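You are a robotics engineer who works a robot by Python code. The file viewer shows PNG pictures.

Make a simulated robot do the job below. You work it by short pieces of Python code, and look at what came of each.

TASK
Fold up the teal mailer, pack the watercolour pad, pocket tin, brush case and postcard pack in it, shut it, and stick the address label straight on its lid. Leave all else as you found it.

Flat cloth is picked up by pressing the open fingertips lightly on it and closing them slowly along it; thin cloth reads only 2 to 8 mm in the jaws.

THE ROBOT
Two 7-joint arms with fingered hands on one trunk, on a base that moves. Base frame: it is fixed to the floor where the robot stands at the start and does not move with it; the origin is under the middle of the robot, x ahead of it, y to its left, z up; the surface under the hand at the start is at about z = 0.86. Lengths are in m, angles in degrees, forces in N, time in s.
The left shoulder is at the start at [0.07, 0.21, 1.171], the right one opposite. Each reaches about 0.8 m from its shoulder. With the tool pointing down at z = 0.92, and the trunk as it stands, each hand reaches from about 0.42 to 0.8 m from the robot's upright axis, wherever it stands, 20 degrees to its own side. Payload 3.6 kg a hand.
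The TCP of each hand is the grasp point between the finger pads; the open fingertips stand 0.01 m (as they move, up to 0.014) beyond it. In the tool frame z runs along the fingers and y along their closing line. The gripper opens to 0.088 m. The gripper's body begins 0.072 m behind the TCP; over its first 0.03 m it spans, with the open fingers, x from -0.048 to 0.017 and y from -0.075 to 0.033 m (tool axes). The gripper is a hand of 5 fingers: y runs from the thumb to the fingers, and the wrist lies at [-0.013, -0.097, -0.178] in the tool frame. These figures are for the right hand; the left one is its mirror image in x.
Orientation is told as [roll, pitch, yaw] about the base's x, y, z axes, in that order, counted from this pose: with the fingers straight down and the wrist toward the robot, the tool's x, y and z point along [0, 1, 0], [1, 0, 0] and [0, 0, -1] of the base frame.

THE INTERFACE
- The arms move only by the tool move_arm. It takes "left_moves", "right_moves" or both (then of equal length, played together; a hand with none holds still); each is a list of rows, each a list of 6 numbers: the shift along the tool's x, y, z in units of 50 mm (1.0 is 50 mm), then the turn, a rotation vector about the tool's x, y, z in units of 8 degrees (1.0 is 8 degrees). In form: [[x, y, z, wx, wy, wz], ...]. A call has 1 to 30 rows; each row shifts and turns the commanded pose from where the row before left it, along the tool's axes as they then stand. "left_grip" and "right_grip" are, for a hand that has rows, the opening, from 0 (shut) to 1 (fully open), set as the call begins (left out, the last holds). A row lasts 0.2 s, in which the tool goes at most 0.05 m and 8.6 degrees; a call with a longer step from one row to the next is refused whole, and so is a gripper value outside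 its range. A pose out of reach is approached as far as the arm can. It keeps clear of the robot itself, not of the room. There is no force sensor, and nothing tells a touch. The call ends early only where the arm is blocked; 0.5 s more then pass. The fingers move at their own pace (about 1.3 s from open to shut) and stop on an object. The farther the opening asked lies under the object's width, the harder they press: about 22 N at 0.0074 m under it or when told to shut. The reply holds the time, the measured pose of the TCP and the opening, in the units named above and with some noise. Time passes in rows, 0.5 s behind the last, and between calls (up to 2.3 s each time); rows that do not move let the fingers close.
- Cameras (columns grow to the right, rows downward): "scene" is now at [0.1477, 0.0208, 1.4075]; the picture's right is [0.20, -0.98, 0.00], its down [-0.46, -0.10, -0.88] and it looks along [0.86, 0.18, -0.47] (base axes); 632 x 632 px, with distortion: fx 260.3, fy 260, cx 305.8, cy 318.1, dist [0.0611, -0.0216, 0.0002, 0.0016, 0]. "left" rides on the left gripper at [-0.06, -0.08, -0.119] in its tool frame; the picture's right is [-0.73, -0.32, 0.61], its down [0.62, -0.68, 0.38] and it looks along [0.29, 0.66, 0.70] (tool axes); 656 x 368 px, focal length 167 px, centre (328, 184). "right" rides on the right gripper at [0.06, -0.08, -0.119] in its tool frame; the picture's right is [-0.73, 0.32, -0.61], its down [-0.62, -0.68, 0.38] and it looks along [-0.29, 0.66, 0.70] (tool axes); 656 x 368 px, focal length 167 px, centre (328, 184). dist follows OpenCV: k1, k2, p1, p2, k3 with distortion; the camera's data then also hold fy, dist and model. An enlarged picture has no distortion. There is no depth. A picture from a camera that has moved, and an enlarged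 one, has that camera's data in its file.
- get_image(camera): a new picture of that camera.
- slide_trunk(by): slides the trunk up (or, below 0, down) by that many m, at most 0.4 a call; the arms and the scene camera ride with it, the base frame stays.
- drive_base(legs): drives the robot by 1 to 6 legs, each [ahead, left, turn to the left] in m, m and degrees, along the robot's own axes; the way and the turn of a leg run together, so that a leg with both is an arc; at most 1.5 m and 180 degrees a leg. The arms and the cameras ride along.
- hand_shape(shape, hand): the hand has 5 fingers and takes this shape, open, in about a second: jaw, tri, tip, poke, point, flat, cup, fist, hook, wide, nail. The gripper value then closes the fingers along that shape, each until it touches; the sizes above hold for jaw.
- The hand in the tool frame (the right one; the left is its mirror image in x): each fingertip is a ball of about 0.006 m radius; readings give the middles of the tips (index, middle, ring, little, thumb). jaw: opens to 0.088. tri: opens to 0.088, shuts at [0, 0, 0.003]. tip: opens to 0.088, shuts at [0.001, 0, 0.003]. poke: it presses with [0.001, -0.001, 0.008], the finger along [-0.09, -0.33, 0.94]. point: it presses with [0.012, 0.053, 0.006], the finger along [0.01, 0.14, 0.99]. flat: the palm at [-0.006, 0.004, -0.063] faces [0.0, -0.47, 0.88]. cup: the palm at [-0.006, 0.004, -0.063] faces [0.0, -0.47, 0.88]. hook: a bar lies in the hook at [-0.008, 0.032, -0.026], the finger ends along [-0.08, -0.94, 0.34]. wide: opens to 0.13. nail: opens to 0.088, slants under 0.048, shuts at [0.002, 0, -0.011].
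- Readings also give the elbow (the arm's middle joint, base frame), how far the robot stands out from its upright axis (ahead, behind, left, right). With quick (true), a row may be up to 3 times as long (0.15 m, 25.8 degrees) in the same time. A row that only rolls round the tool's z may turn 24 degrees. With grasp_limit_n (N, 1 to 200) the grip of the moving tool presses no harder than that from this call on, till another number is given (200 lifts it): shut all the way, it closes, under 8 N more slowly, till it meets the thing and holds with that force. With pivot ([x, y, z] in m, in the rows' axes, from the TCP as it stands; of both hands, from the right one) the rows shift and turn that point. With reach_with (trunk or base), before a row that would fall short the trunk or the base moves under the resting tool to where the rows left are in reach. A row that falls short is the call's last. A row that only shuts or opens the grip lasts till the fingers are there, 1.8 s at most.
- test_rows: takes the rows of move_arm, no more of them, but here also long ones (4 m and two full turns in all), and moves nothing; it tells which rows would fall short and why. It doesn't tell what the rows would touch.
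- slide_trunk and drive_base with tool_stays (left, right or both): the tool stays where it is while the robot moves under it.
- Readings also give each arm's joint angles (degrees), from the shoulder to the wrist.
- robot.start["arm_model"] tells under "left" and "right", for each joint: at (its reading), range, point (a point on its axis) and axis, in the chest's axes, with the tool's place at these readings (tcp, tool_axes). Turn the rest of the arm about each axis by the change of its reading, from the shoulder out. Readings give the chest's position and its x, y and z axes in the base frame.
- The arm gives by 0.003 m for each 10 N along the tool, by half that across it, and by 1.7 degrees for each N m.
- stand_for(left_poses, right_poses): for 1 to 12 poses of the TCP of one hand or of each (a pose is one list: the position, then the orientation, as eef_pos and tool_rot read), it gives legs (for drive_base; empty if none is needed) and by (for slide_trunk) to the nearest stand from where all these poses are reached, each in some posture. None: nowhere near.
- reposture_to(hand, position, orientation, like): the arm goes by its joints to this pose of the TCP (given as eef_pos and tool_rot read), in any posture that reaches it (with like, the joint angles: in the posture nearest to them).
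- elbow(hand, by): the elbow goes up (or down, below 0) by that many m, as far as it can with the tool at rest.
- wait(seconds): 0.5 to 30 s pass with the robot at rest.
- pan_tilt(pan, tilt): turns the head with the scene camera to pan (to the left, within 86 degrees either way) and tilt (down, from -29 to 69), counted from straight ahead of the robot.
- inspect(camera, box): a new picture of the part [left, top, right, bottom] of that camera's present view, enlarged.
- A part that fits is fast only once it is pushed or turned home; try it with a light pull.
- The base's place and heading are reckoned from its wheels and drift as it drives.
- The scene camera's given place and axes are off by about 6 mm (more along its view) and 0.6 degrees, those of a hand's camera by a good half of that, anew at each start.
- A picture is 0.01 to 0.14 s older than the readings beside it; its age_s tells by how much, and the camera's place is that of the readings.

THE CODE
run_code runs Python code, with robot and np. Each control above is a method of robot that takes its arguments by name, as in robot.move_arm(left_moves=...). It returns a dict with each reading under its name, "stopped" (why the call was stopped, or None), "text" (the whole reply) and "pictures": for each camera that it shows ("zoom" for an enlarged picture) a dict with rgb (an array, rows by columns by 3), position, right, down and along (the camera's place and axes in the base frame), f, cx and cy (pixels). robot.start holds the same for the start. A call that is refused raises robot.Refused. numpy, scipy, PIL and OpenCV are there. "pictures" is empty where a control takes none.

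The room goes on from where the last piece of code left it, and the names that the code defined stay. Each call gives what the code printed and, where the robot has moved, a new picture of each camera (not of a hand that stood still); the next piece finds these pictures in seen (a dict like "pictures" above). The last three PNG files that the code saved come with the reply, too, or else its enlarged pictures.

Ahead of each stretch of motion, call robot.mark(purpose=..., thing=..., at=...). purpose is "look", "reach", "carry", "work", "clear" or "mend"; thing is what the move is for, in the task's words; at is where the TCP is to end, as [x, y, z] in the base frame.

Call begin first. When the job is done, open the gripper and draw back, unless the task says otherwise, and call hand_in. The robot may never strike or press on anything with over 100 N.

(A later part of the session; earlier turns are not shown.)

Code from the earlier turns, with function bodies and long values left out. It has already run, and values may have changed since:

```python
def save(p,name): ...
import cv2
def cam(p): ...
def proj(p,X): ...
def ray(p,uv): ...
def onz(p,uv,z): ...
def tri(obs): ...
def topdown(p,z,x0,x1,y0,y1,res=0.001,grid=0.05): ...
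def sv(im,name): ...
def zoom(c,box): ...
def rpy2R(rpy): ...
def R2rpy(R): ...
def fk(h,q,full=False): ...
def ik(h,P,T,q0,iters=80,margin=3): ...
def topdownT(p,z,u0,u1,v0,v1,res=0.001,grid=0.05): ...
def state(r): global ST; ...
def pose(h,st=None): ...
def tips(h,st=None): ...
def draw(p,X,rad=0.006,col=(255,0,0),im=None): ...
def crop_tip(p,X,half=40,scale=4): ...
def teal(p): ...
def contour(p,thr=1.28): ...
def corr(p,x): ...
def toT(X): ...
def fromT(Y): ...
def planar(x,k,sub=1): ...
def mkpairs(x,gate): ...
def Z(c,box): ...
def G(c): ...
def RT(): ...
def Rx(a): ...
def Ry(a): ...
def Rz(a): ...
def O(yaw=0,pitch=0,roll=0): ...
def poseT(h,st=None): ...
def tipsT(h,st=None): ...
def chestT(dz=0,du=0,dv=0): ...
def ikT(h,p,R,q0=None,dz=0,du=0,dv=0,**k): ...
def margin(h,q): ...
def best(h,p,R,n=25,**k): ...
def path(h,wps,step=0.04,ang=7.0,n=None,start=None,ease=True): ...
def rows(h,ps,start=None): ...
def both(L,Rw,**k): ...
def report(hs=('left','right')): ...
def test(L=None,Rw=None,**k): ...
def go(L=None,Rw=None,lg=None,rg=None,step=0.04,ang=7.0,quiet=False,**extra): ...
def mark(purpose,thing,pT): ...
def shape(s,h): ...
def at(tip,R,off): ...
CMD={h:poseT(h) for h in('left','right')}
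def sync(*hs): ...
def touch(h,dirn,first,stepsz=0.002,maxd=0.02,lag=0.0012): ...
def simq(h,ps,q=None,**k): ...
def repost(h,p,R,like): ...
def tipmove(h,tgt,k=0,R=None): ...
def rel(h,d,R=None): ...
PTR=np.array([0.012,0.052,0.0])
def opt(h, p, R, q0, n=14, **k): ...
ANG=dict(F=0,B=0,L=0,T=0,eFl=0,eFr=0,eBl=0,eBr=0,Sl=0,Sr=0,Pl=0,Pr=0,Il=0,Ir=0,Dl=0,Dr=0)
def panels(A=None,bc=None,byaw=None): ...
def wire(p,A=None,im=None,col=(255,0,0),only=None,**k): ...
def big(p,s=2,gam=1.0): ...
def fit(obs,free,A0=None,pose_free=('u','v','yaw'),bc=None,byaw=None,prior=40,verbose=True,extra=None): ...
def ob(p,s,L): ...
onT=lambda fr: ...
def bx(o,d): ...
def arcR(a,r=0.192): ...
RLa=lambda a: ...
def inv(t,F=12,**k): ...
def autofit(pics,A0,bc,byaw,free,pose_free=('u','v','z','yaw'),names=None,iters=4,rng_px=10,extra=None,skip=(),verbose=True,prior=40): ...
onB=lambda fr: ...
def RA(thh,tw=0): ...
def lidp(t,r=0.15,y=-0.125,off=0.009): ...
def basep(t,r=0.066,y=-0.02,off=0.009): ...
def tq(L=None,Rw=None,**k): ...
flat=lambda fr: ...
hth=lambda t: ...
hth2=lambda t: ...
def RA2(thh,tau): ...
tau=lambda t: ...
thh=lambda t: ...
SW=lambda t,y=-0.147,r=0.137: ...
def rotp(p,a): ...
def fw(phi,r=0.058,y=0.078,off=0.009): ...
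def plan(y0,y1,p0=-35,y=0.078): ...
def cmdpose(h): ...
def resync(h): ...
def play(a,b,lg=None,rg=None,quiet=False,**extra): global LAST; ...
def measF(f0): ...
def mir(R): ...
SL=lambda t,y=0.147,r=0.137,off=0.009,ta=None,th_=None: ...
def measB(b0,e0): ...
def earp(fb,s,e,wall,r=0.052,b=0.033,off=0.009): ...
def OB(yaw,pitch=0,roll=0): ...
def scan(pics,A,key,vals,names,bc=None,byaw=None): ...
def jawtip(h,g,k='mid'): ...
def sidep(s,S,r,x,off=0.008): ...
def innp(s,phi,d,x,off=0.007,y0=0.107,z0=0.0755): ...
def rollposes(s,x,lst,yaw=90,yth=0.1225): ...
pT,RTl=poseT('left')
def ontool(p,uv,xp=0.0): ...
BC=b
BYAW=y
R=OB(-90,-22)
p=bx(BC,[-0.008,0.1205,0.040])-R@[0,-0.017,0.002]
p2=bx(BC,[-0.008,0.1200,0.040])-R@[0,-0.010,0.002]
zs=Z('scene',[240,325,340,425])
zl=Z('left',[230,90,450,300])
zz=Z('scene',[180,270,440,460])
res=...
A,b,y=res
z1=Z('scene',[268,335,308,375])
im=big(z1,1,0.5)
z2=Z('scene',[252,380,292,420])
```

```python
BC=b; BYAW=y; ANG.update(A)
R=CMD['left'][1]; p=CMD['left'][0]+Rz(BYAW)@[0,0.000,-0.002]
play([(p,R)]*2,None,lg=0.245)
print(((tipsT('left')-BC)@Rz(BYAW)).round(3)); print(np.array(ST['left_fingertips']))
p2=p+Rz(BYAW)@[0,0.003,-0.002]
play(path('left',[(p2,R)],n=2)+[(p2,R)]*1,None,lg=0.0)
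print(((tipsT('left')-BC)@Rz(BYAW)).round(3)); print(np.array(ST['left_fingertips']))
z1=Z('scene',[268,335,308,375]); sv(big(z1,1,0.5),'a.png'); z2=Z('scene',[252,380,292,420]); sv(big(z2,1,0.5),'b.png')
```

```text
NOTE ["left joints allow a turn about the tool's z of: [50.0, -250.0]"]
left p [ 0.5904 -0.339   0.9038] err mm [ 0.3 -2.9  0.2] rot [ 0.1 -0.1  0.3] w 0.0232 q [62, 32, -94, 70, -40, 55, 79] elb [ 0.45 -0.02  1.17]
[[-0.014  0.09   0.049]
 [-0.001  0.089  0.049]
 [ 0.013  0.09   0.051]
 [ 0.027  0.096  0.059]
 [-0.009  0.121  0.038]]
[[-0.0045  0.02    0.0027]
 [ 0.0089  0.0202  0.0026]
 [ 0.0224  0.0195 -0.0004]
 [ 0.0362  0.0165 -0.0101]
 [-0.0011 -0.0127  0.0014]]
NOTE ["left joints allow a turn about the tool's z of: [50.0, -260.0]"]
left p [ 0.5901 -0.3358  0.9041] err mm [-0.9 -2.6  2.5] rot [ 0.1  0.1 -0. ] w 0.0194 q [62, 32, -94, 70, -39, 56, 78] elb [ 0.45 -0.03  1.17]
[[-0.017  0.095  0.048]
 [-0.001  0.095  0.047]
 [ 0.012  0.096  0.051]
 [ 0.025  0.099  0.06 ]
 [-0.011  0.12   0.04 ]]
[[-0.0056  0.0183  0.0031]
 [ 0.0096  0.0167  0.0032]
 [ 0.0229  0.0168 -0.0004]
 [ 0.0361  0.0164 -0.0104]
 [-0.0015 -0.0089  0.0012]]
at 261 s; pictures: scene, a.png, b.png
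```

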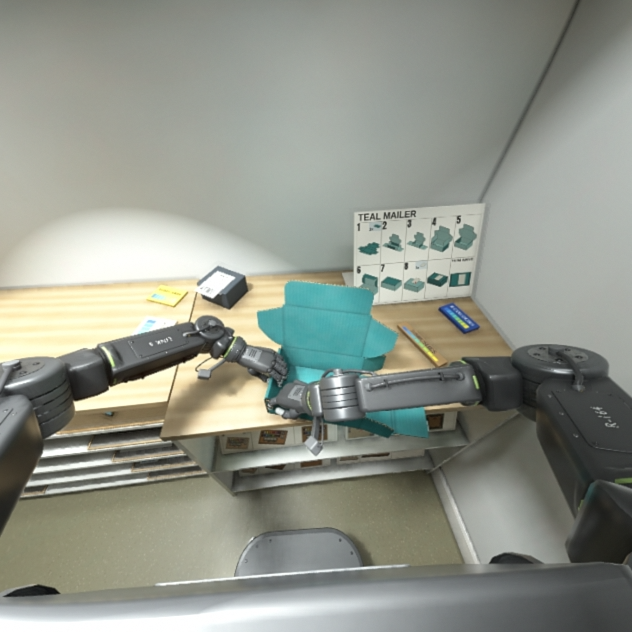

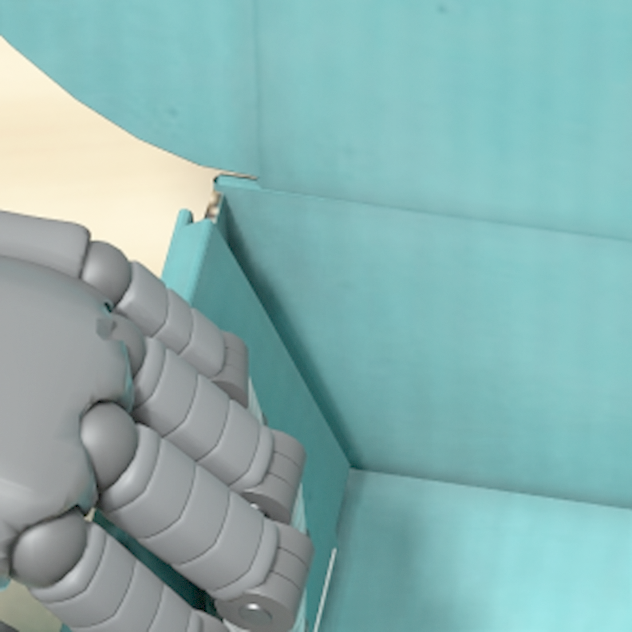

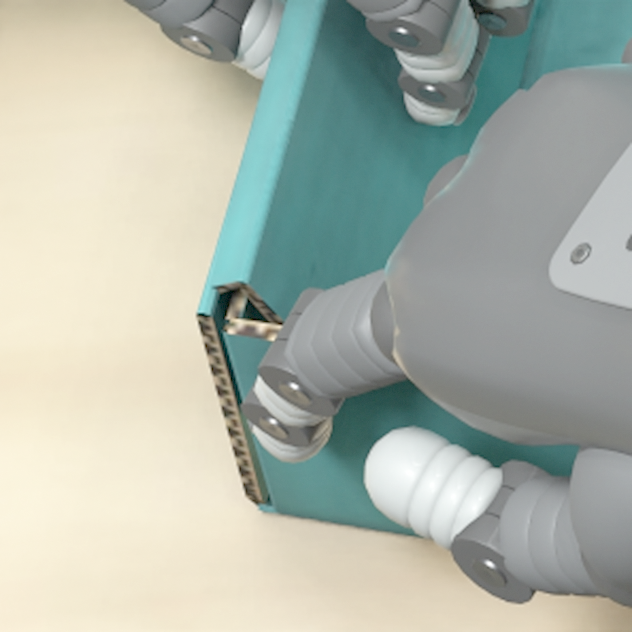

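```python
Rf=CMD['right'][1]
wr=[rel('right',Rz(BYAW)@[-0.008,-0.005,0.012])+(0.012,),at(bx(BC,[-0.07,0.03,0.105]),O(62,-5),PTR)]
mark('reach','teal mailer left inner panel',wr[-1][0])
if tq(Rw=wr): go(Rw=wr,step=0.03)
zz=Z('scene',[180,270,440,460]); zl=Z('left',[230,90,450,300]); pr=G('right')
res=autofit([zz,zl,pr],{**ANG,'Sl':89,'Pl':55,'Il':107,'F':85},BC,BYAW+0.7,['Sl','B','F'],pose_free=('u','v','yaw'),iters=5,rng_px=8)
z2=Z('scene',[252,380,292,420]); sv(big(z2,1,0.5),'b.png'); sv(wire(zl,res[0],im=big(zl,1,0.6),bc=res[1],byaw=res[2]),'a.png')
print(np.array(ST['left_fingertips'])); report(['left'])
```

```text
T 5 every row is in reach
NOTE ["right joints allow a turn about the tool's z of: [50.0, -10.0]"]
right p [ 0.4952 -0.4495  0.9601] err mm [-0.6  0.4 -0.4] rot [-0.  -0.1  0.3] w 0.0806 q [72, 54, -107, 127, 43, -32, 26] elb [ 0.36 -0.81  1.23]
{'Sl': 87.9, 'B': 82.7, 'F': 86.0} [ 0.5708 -0.4465  0.86  ] -14.74 n 435 med 0.71
[[-0.0056  0.0183  0.0031]
 [ 0.0096  0.0167  0.0032]
 [ 0.0229  0.0168 -0.0004]
 [ 0.0361  0.0164 -0.0104]
 [-0.0015 -0.0089  0.0012]]
left p [ 0.5903 -0.3355  0.9041] err mm [-0.6 -2.2  2.5] rot [ 0.2  0.  -0. ] w 0.0191 q [62, 32, -94, 70, -39, 56, 79] elb [ 0.45 -0.03  1.17]
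at 262 s; pictures: scene, right, b.png, a.png
```

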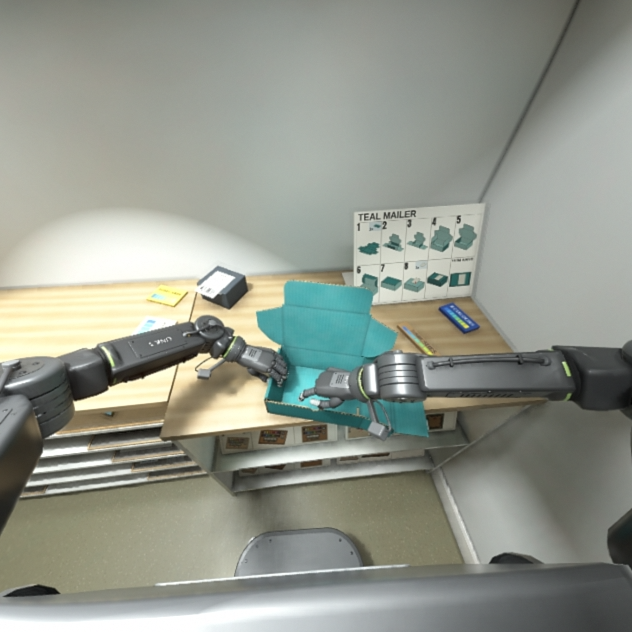

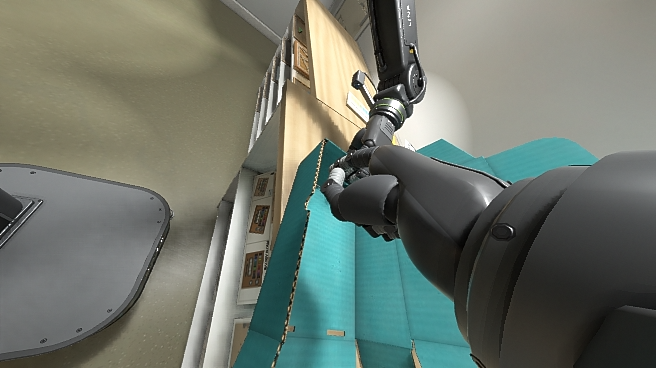

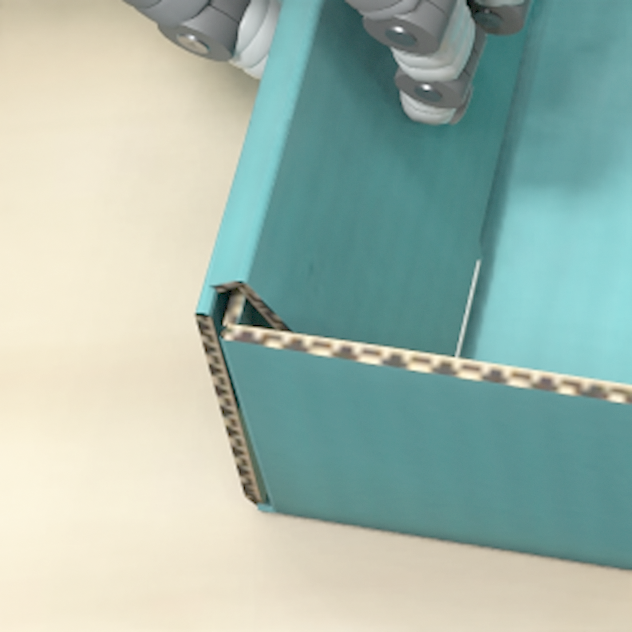

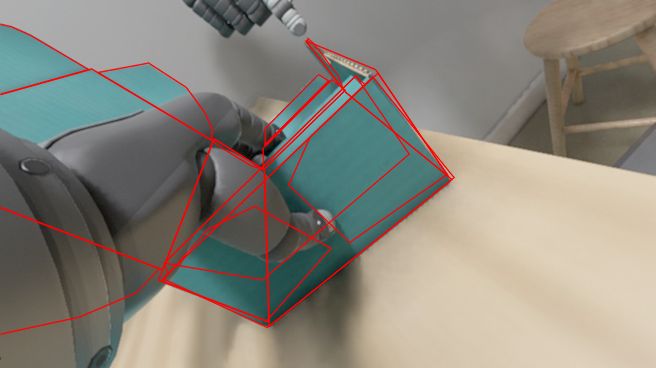

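```python
A,b,y=res; BC=b; BYAW=y; ANG.update(A)
Rp=OB(100,-28)
wr=[at(bx(BC,[-0.03,0.03,0.075]),OB(95,-20),PTR),at(bx(BC,[-0.028,0.055,0.022]),Rp,PTR),at(bx(BC,[-0.028,0.075,0.014]),Rp,PTR)+(0.015,)]
wp=[at(bx(BC,[-0.028,0.090,0.014]),Rp,PTR)+(0.006,)]
if tq(Rw=wr+wp,step=0.03):
    mark('work','teal mailer left inner panel tabs',wp[-1][0])
    go(Rw=wr,step=0.03); print(((tipsT('right')-BC)@Rz(BYAW)).round(4)[0])
    go(Rw=wp); print(((tipsT('right')-BC)@Rz(BYAW)).round(4)[0],ST['right_fingertips'][0]); report(['left']); print(np.array(ST['left_fingertips']))
    z1=Z('scene',[268,335,308,375]); sv(big(z1,1,0.5),'a.png'); z2=Z('scene',[252,370,302,420]); sv(big(z2,1,0.5),'b.png'); zr=Z('right',[290,100,450,240]); sv(big(zr,1,0.5),'c.png')
```

```text
T 11 every row is in reach
NOTE ["right joints allow a turn about the tool's z of: [40.0, -240.0]"]
right p [ 0.5714 -0.4135  0.8479] err mm [ 0.4  0.1 -1.7] rot [-0.  -0.4  0. ] w 0.0806 q [71, 28, -131, 74, 28, 36, 34] elb [ 0.44 -0.71  1.19]
[-0.0274  0.0764  0.0131]
NOTE ["right joints allow a turn about the tool's z of: [130.0, -240.0]"]
right p [ 0.5751 -0.4017  0.85  ] err mm [ 0.3 -2.6  0.4] rot [ 0.7 -0.4  0.1] w 0.0806 q [70, 26, -130, 73, 28, 36, 34] elb [ 0.44 -0.7   1.19]
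[-0.0269  0.0848  0.0113] [0.0121, 0.0481, 0.002]
left p [ 0.5914 -0.3342  0.903 ] err mm [ 0.4 -1.   1.4] rot [ 0.4 -0.   0.1] w 0.0186 q [61, 32, -94, 70, -40, 56, 78] elb [ 0.45 -0.03  1.17]
[[-0.0043  0.0164  0.003 ]
 [ 0.0098  0.0155  0.0024]
 [ 0.023   0.0162  0.0004]
 [ 0.0354  0.0154 -0.011 ]
 [-0.0015 -0.0089  0.0012]]
at 266 s; pictures: scene, right, a.png, b.png, c.png
```

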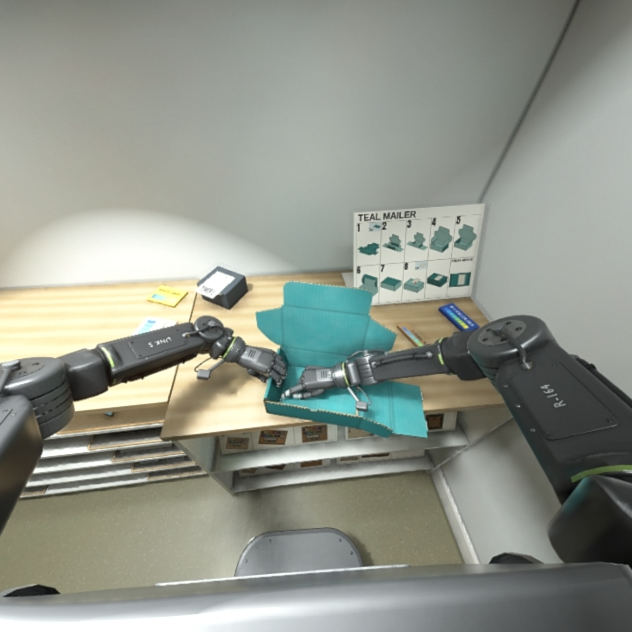

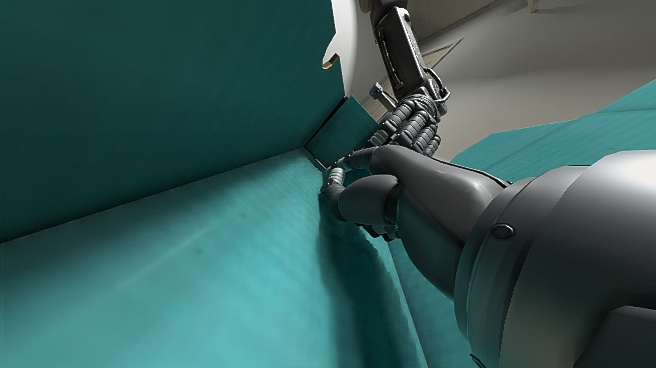

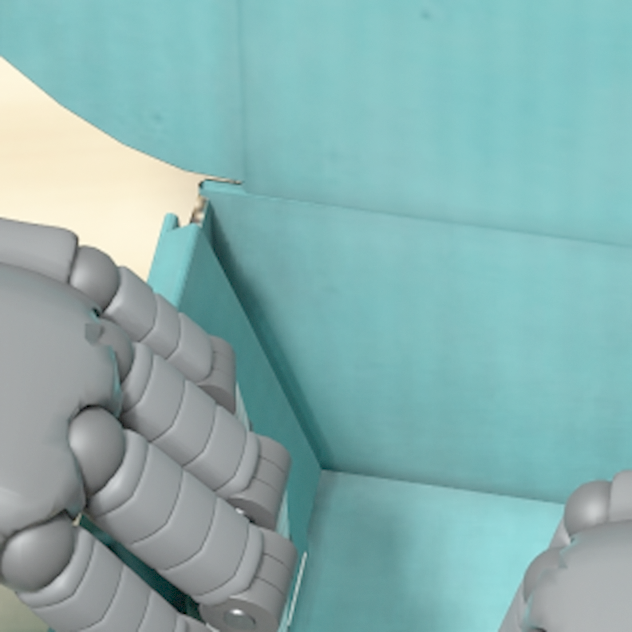

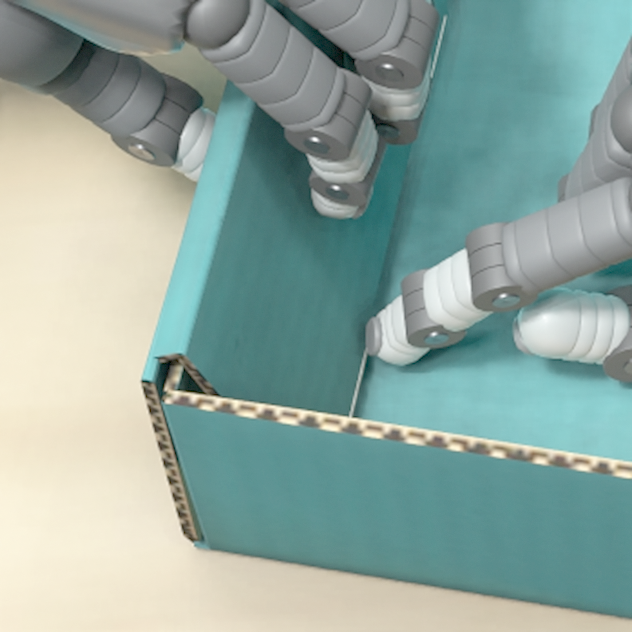

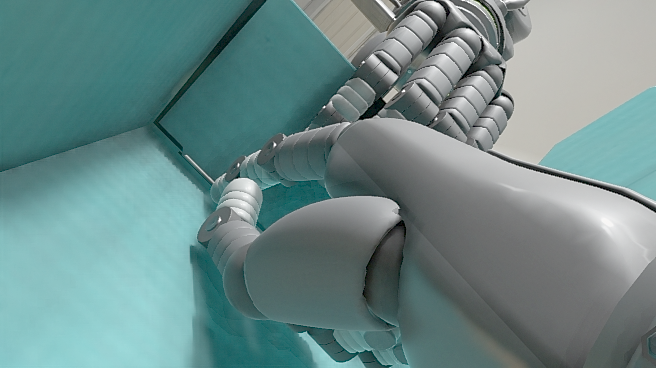

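```python
zz=Z('scene',[180,270,440,460]); pr=G('right'); zl=Z('left',[230,90,450,300])
res=autofit([zz,zl,pr],{**ANG,'Sl':89,'Pl':55,'Il':110,'F':87},bx(BC,[0,0.002,0]),BYAW,['Sl','B','F'],pose_free=('u','v','yaw'),iters=5,rng_px=8)
A,b,y=res
zr=Z('right',[295,85,385,185]); im=big(zr,1,0.45); im=cv2.resize(im,None,fx=2,fy=2,interpolation=cv2.INTER_CUBIC); sv(im,'a.png')
print(zr['rgb'].shape)
z2=Z('scene',[258,380,294,416]); sv(big(z2,1,0.5),'b.png')
zl2=Z('left',[330,110,400,170]); sv(big(zl2,2,0.5),'c.png'); print(zl2['rgb'].shape)
```

```text
{'Sl': 88.2, 'B': 83.1, 'F': 89.3} [ 0.5703 -0.4448  0.86  ] -14.96 n 419 med 0.72
(368, 656, 3)
(368, 656, 3)
at 266 s; pictures: a.png, b.png, c.png
```

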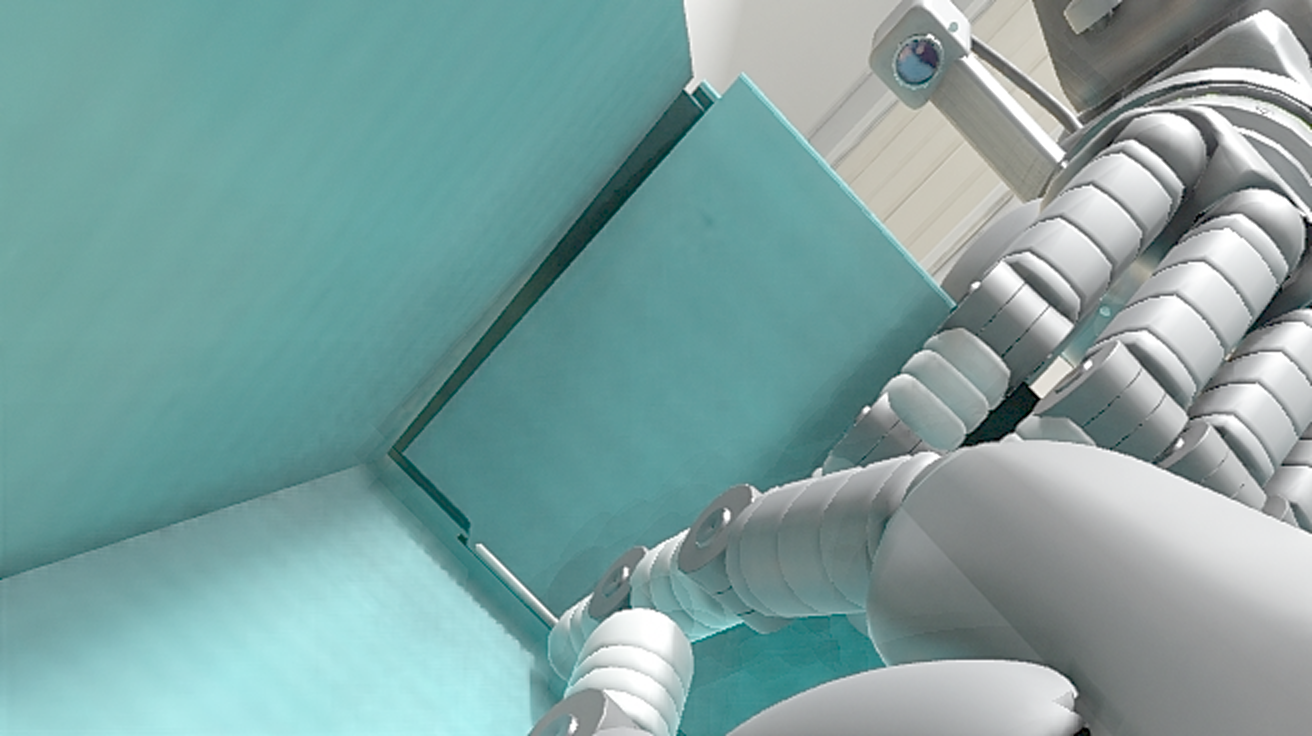

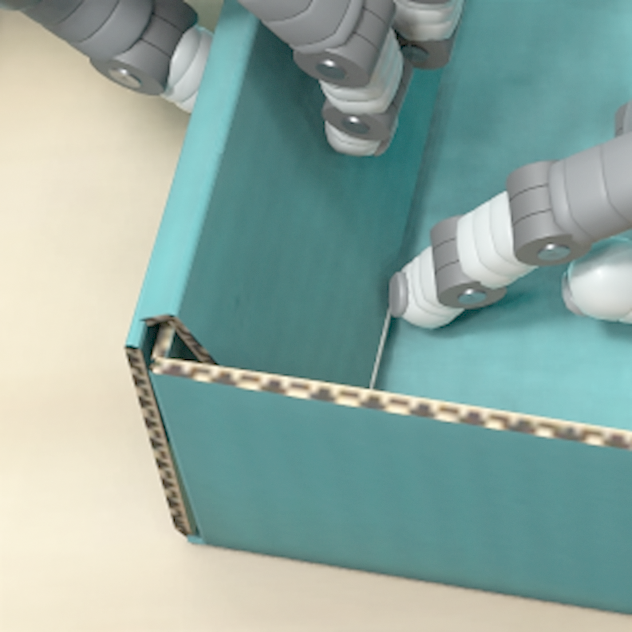

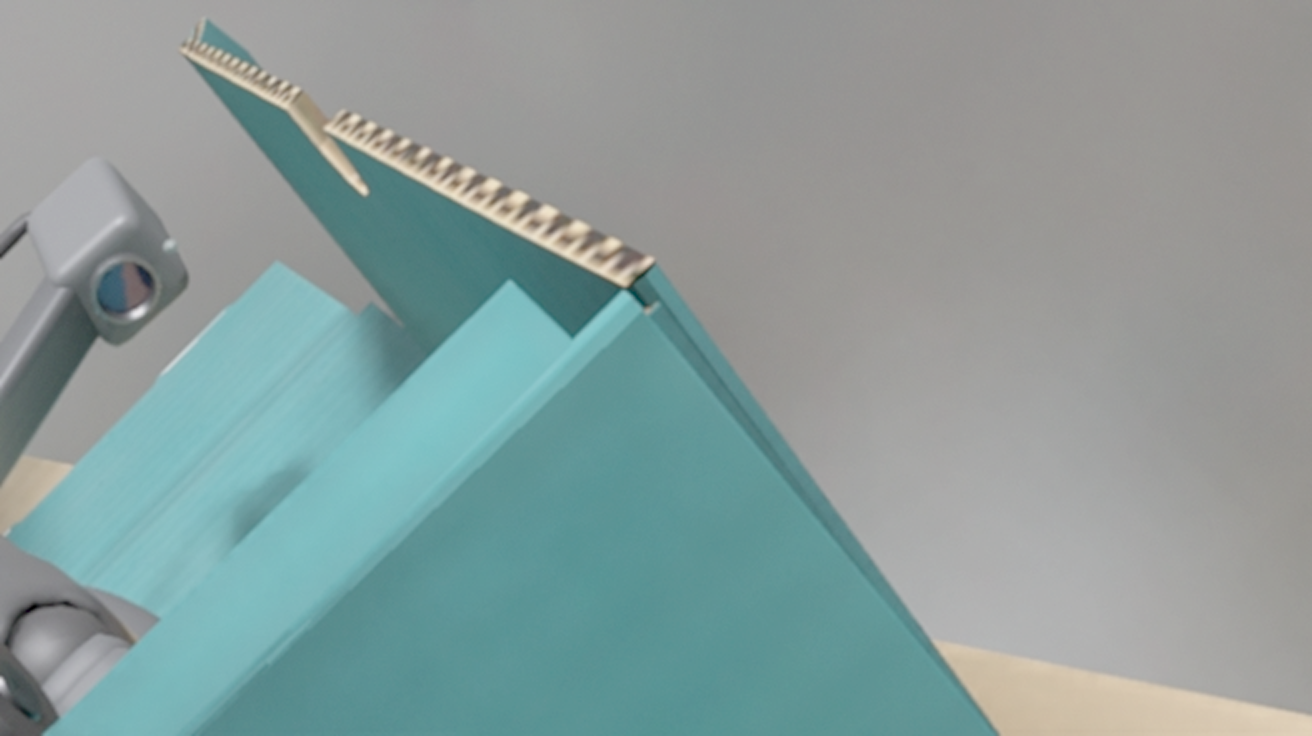

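```python
BC=b; BYAW=y; ANG.update(A)
Rl=OB(73,-48)
wr=[at(bx(BC,[-0.028,0.05,0.03]),Rp,PTR)+(0.025,),at(bx(BC,[-0.022,0.0,0.10]),OB(95,-28),PTR),at(bx(BC,[0.0,-0.075,0.20]),OB(82,-40),PTR),at(bx(BC,[0.06,-0.124,0.255]),Rl,PTR),at(bx(BC,[0.120,-0.122,0.255]),Rl,PTR),at(bx(BC,[0.130,-0.095,0.255]),Rl,PTR)+(0.025,),at(bx(BC,[0.124,-0.078,0.255]),Rl,PTR)+(0.02,)]
wp=[at(bx(BC,[0.045,-0.078,0.256]),Rl,PTR)+(0.015,)]
print(tq(Rw=wr+wp)); q=simq('right',path('right',wr+wp))
print(((panels()[0]['T']-BC)@Rz(BYAW)).round(3)); print(((panels()[0]['Dr']-BC)@Rz(BYAW)).round(3))
```

```text
T 19 every row is in reach
True
0 [  72   28 -131   75   28   35   35] 0.0 [ 0.44 -0.71  1.19]
3 [  84   44 -135   94   27   31   35] 0.0 [ 0.41 -0.78  1.26]
6 [  93   67 -136  108   28   34   36] 0.0 [ 0.31 -0.85  1.29]
9 [  97   73 -132   99   33   44   41] 0.0 [ 0.29 -0.86  1.3 ]
12 [  93   61 -128   90   39   43   40] 0.0 [ 0.34 -0.84  1.29]
15 [  94   68 -128  101   39   38   35] 0.0 [ 0.31 -0.85  1.29]
18 [  94   73 -129  110   39   34   31] 0.0 [ 0.28 -0.87  1.29]
[[ 0.1   -0.098  0.212]
 [ 0.107 -0.098  0.264]
 [ 0.108 -0.092  0.276]
 [ 0.109 -0.08   0.281]
 [ 0.109  0.08   0.281]
 [ 0.108  0.092  0.276]
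 [ 0.107  0.098  0.264]
 [ 0.1    0.098  0.212]]
[[ 0.081 -0.103  0.076]
 [ 0.076 -0.122  0.083]
 [ 0.072 -0.141  0.101]
 [ 0.069 -0.165  0.137]
 [ 0.076 -0.165  0.186]
 [ 0.099 -0.103  0.206]]
at 266 s; pictures: scene
```

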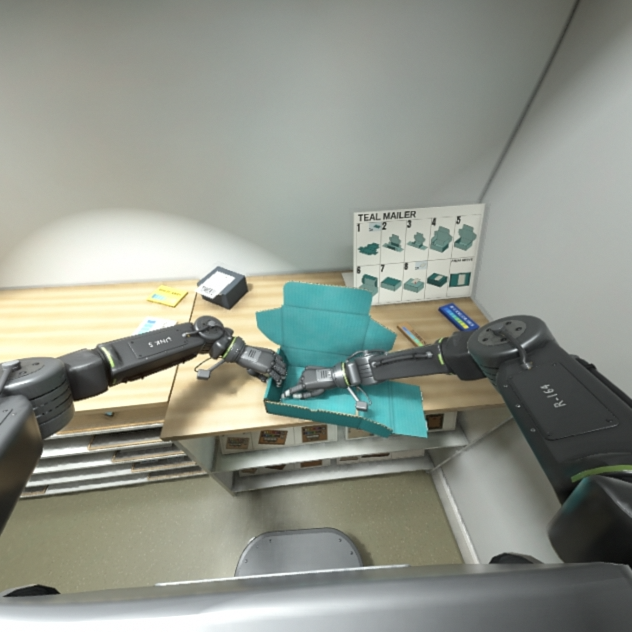

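```python
mark('mend','teal mailer back wall',wr[-1][0])
go(Rw=wr,step=0.045)
zz=Z('scene',[180,250,460,460]); pr=G('right'); zl=Z('left',[230,90,450,300])
res=autofit([zz,zl,pr],ANG,BC,BYAW,['Sl','B','F','L'],pose_free=('u','v','yaw'),iters=4,rng_px=8)
sv(wire(zz,res[0],bc=res[1],byaw=res[2]),'a.png'); print(((tipsT('right')-res[1])@Rz(res[2])).round(3)); print(np.array(ST['left_fingertips'])); report(['left'])
```

```text
NOTE ["right joints allow a turn about the tool's z of: [30.0, -260.0]"]
right p [ 0.6627 -0.588   1.0749] err mm [ 1.  -0.  -1.5] rot [-0.2  0.  -0. ] w 0.0001 q [84, 64, -115, 91, 30, 40, 47] elb [ 0.33 -0.84  1.28]
{'Sl': 84.9, 'B': 82.2, 'F': 89.3, 'L': 1.6} [ 0.5745 -0.4475  0.86  ] -12.47 n 469 med 1.0
[[ 0.116 -0.081  0.254]
 [ 0.111 -0.159  0.242]
 [ 0.121 -0.168  0.244]
 [ 0.13  -0.173  0.247]
 [ 0.103 -0.113  0.25 ]]
[[-0.005   0.0167  0.0029]
 [ 0.0095  0.0157  0.0032]
 [ 0.0248  0.0154 -0.0006]
 [ 0.0358  0.0132 -0.0104]
 [-0.0024 -0.0085  0.0009]]
left p [ 0.5901 -0.3352  0.9029] err mm [-0.8 -1.9  1.3] rot [0.3 0.1 0.1] w 0.0181 q [62, 32, -94, 70, -39, 56, 79] elb [ 0.45 -0.03  1.17]
at 270 s; pictures: scene, right, a.png
```

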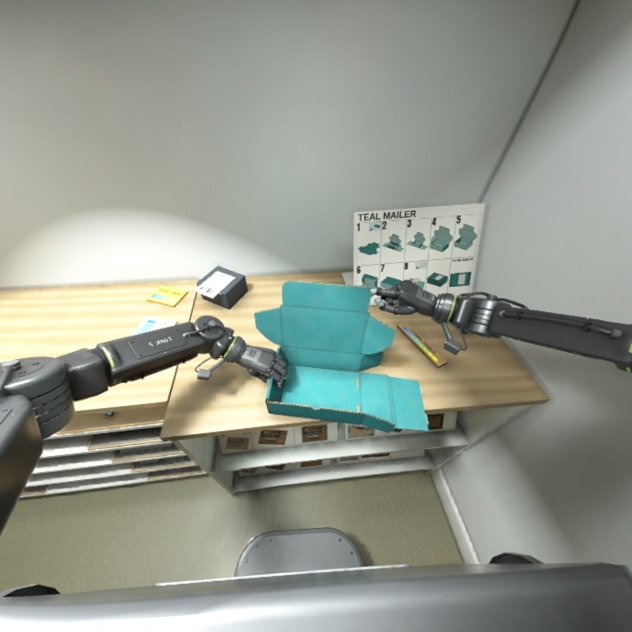

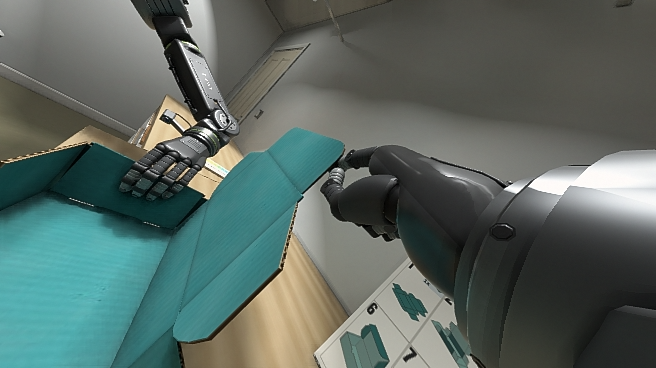

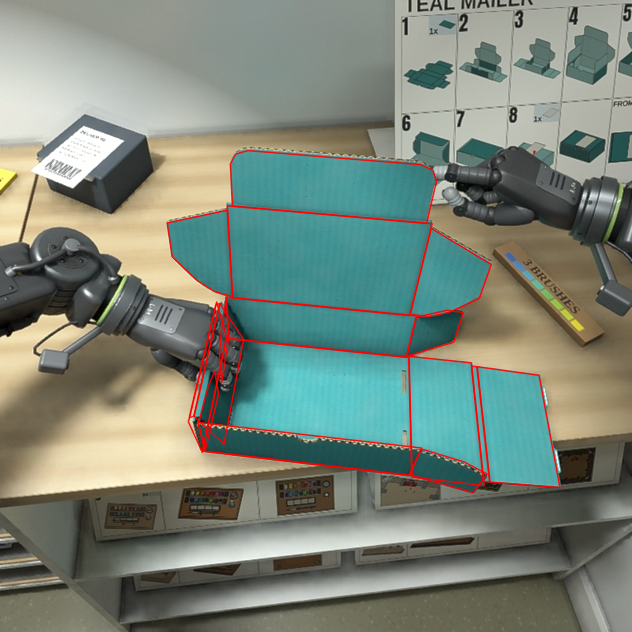

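```python
A,b,y=res; BC=b; BYAW=y; ANG.update(A); ANG['Sl']=88
Rl=CMD['right'][1]
play([CMD['left']]*2,None,lg=0.0,grasp_limit_n=4)
print(np.array(ST['left_fingertips']))
wp=[at(bx(BC,[0.045,-0.080,0.256]),Rl,PTR)+(0.015,)]
mark('mend','teal mailer back wall',wp[-1][0])
go(Rw=wp)
zz=Z('scene',[180,250,460,460]); pr=G('right'); zl=Z('left',[230,90,450,300])
res=autofit([zz,zl,pr],{**ANG,'B':89,'L':9,'T':3},BC,BYAW,['B','F','L','T'],pose_free=('u','v','yaw'),iters=5,rng_px=12)
sv(wire(zz,res[0],bc=res[1],byaw=res[2]),'a.png'); print(((tipsT('right')-res[1])@Rz(res[2])).round(3)[0]); print(np.array(ST['left_fingertips'])); report(['left'])
zr=Z('right',[20,100,240,260]); sv(big(zr,2,0.6),'b.png')
```

```text
NOTE ["left joints allow a turn about the tool's z of: [50.0, -260.0]"]
left p [ 0.59   -0.337   0.9027] err mm [-1.  -3.7  1.1] rot [0.3 0.1 0.1] w 0.0206 q [61, 32, -94, 70, -39, 56, 79] elb [ 0.45 -0.03  1.17]
[[-0.0057  0.0176  0.0029]
 [ 0.0089  0.0173  0.0025]
 [ 0.0221  0.0161 -0.0001]
 [ 0.0362  0.0144 -0.0092]
 [-0.0017 -0.0106  0.0016]]
NOTE ["right joints allow a turn about the tool's z of: [30.0, -260.0]"]
right p [ 0.5934 -0.5705  1.0768] err mm [ 0.5  0.7 -0.6] rot [-0.   0.2  0. ] w 0.0807 q [81, 74, -114, 108, 30, 32, 40] elb [ 0.28 -0.86  1.27]
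{'B': 91.9, 'F': 89.1, 'L': 0.3, 'T': 6.3} [ 0.5638 -0.4415  0.86  ] -18.77 n 438 med 1.01
[ 0.067 -0.075  0.256]
[[-0.0054  0.0169  0.0033]
 [ 0.0099  0.0169  0.0032]
 [ 0.0227  0.0167 -0.0001]
 [ 0.0378  0.0162 -0.0104]
 [-0.0004 -0.0121  0.0016]]
left p [ 0.5898 -0.3357  0.9029] err mm [-1.2 -2.4  1.3] rot [ 0.2 -0.1  0. ] w 0.0211 q [61, 32, -94, 70, -39, 56, 78] elb [ 0.45 -0.03  1.16]
at 272 s; pictures: scene, right, a.png, b.png
```

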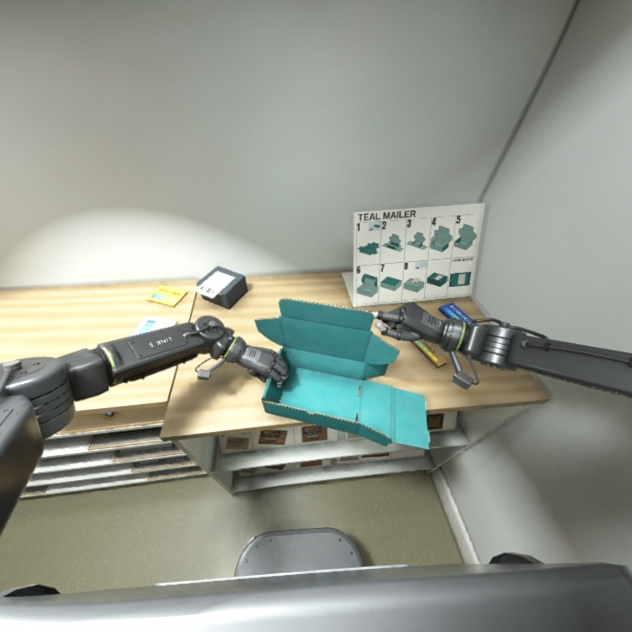

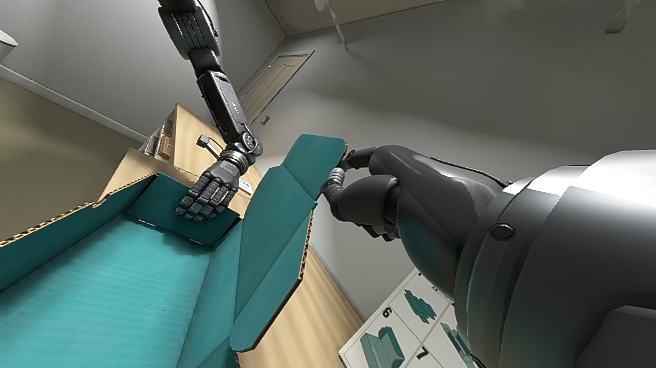

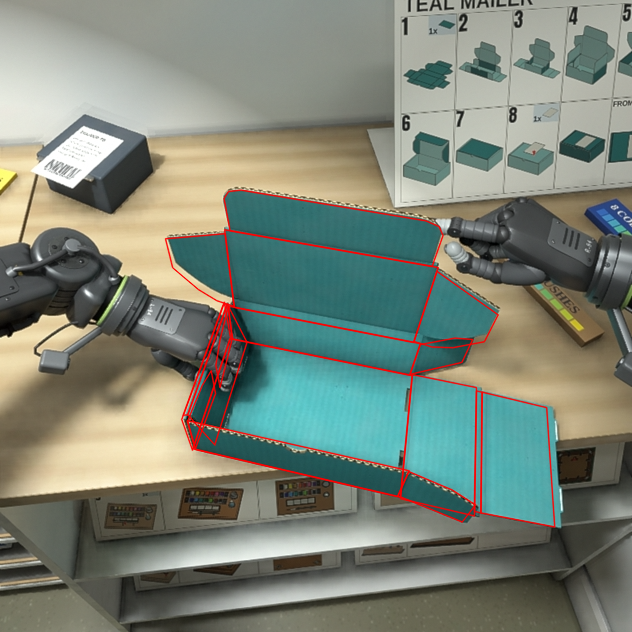

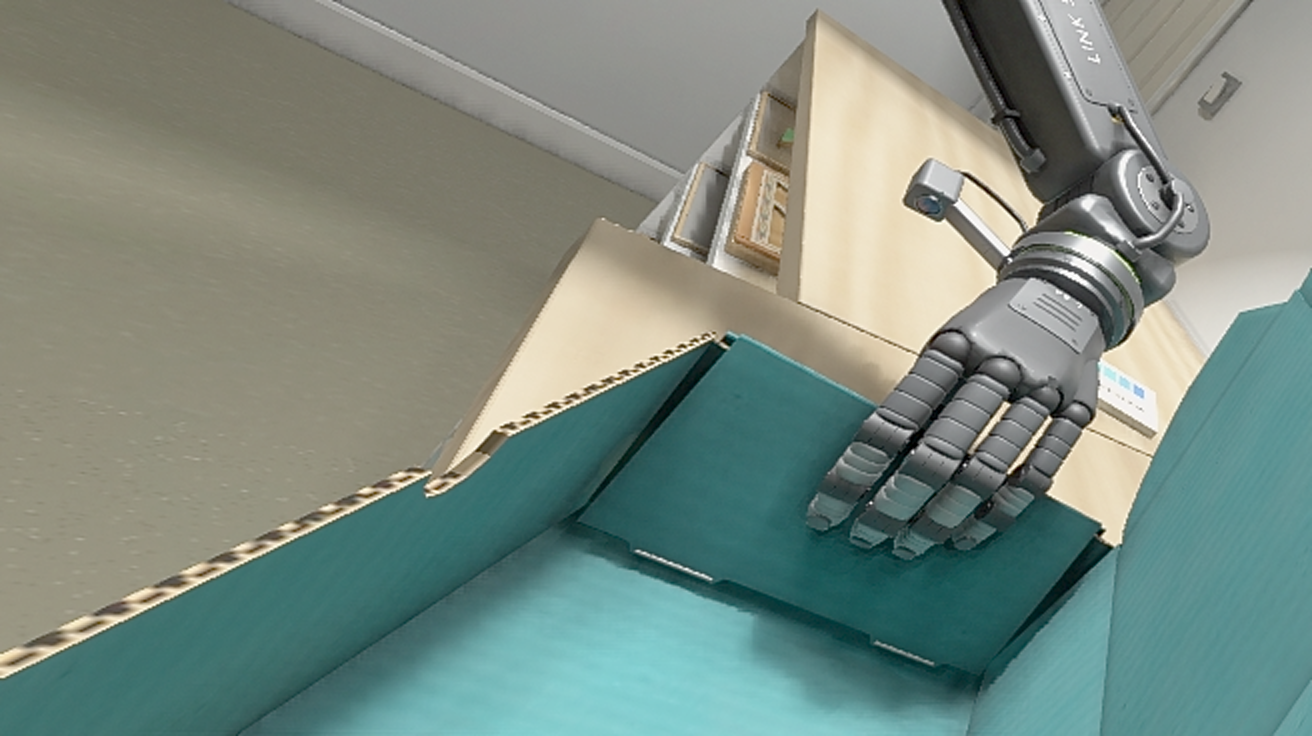

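```python
A,b,y=res; BC=b; BYAW=y; ANG.update(A)
mark('work','teal mailer left inner panel',CMD['left'][0])
p2=CMD['left'][0]+Rz(BYAW)@[0,0.002,0.0]
play([(p2,CMD['left'][1])]*3,None,lg=0.0,grasp_limit_n=200)
print(np.array(ST['left_fingertips']))
zz=Z('scene',[180,250,460,460]); pr=G('right'); zl=Z('left',[230,90,450,300]); zr=Z('right',[20,100,240,260]); sv(big(zr,2,0.6),'b.png')
res=autofit([zz,zl,pr],{**ANG},BC,BYAW,['B','F','L','T'],pose_free=('u','v','yaw'),iters=5,rng_px=12)
z2=Z('scene',[245,340,315,420]); sv(big(z2,1,0.5),'a.png')
```

```text
NOTE ["left joints allow a turn about the tool's z of: [50.0, -260.0]"]
left p [ 0.5907 -0.3333  0.9022] err mm [-1.  -2.   0.6] rot [ 0.4 -0.1 -0.2] w 0.0156 q [62, 32, -94, 69, -40, 56, 78] elb [ 0.45 -0.03  1.17]
[[-0.0063  0.0128  0.0036]
 [ 0.0092  0.014   0.0018]
 [ 0.0231  0.0139 -0.0003]
 [ 0.0378  0.0162 -0.0104]
 [ 0.0002 -0.0071  0.0025]]
{'B': 93.3, 'F': 88.2, 'L': -1.6, 'T': 6.8} [ 0.5647 -0.4416  0.86  ] -18.56 n 431 med 1.02
at 274 s; pictures: scene, right, left, b.png, a.png
```

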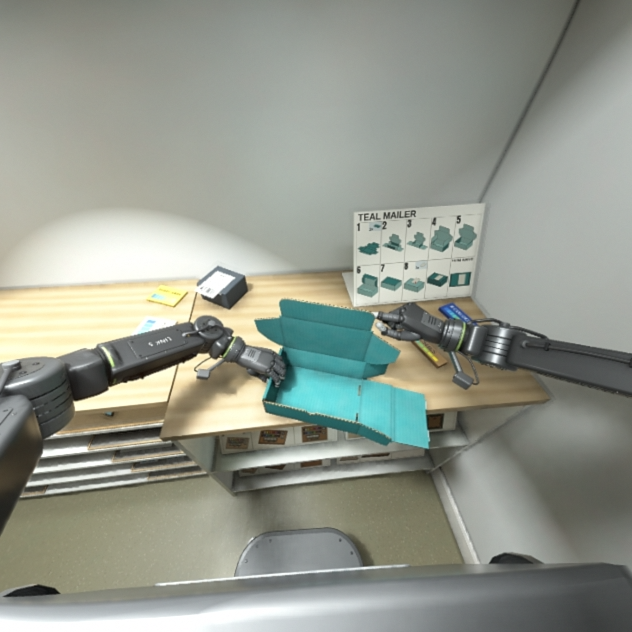

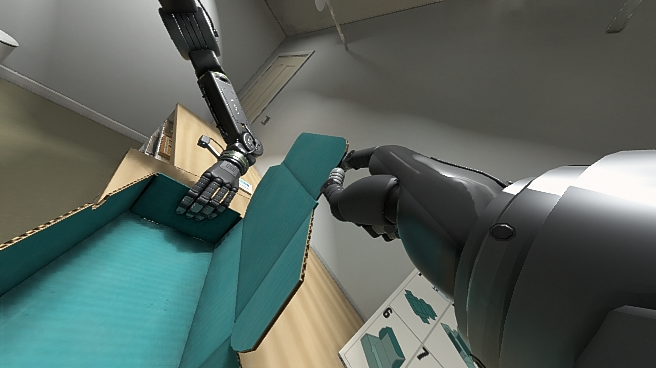

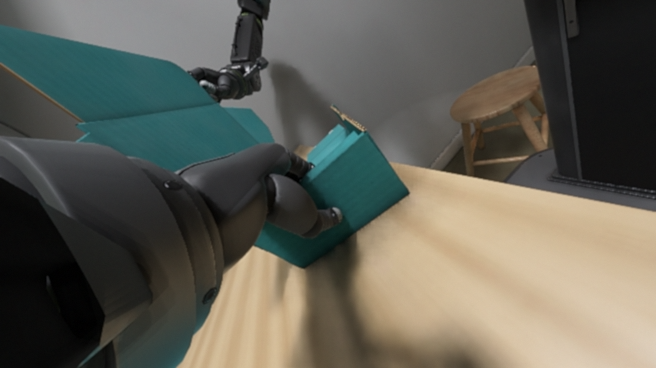

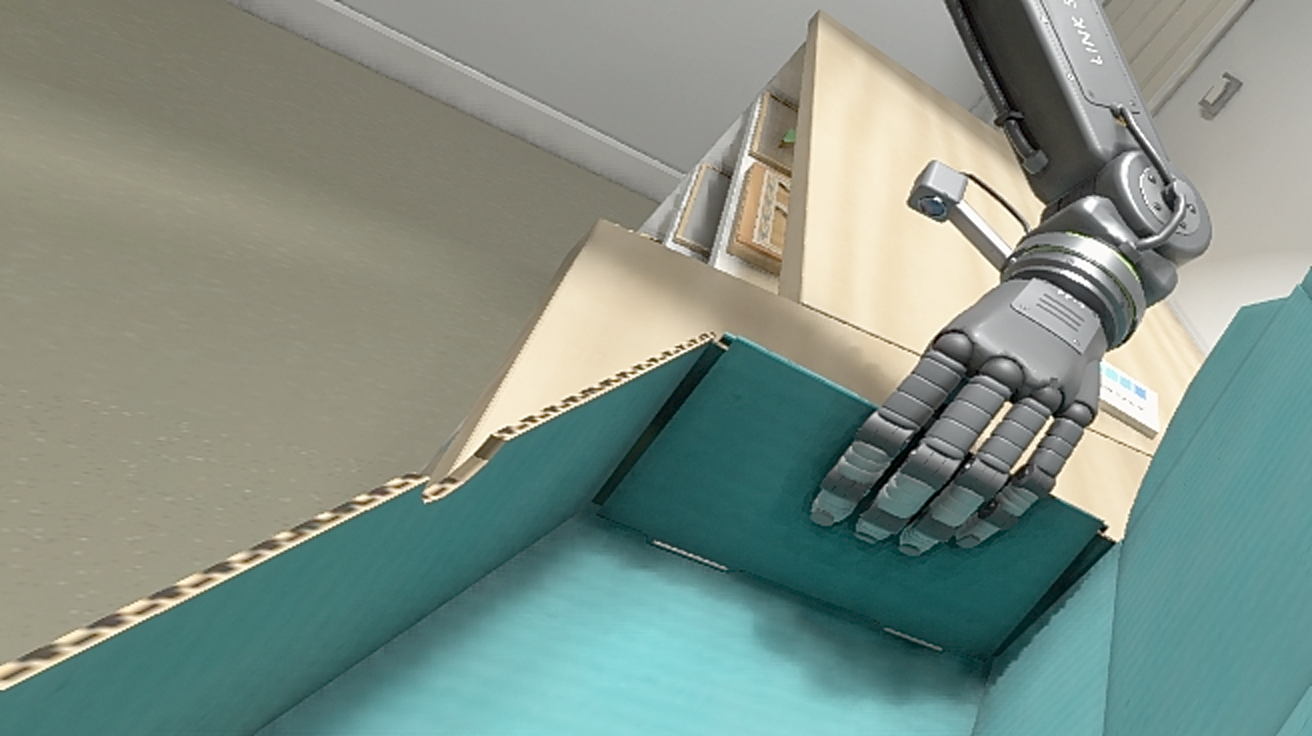

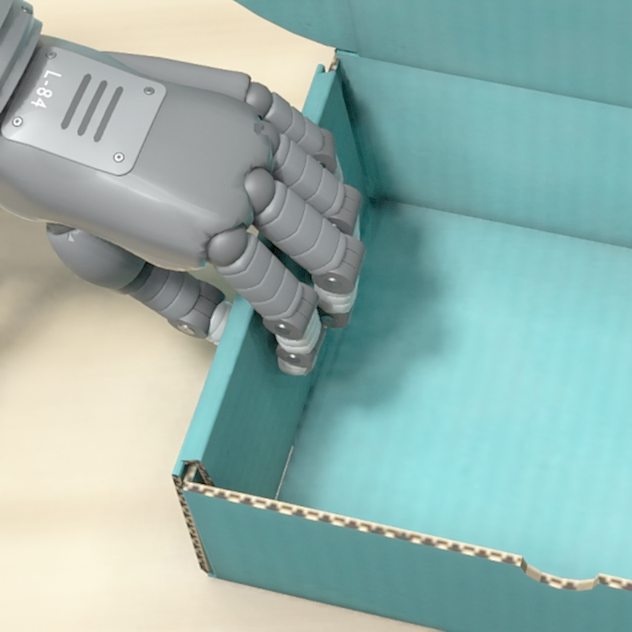

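```python
A,b,y=res; BC=b; BYAW=y; ANG.update(A)
zr=Z('right',[120,195,225,255]); im=big(zr,2,0.45)
for sx in (-1,1):
    S_=np.array([bx(BC,[sx*x_,y_,0.001]) for x_,y_ in((0.024,0.1045),(0.053,0.1045),(0.053,0.109),(0.024,0.109))])
    for uv in proj(zr,S_@RT().T): cv2.circle(im,tuple((uv*2).astype(int)),2,(255,0,0),-1)
sv(im,'a.png')
z2=Z('scene',[256,382,292,418]); sv(big(z2,1,0.5),'b.png'); zr2=Z('right',[135,160,185,190]); sv(big(zr2,1,0.45),'c.png')
```

```text
at 274 s; pictures: a.png, b.png, c.png
```

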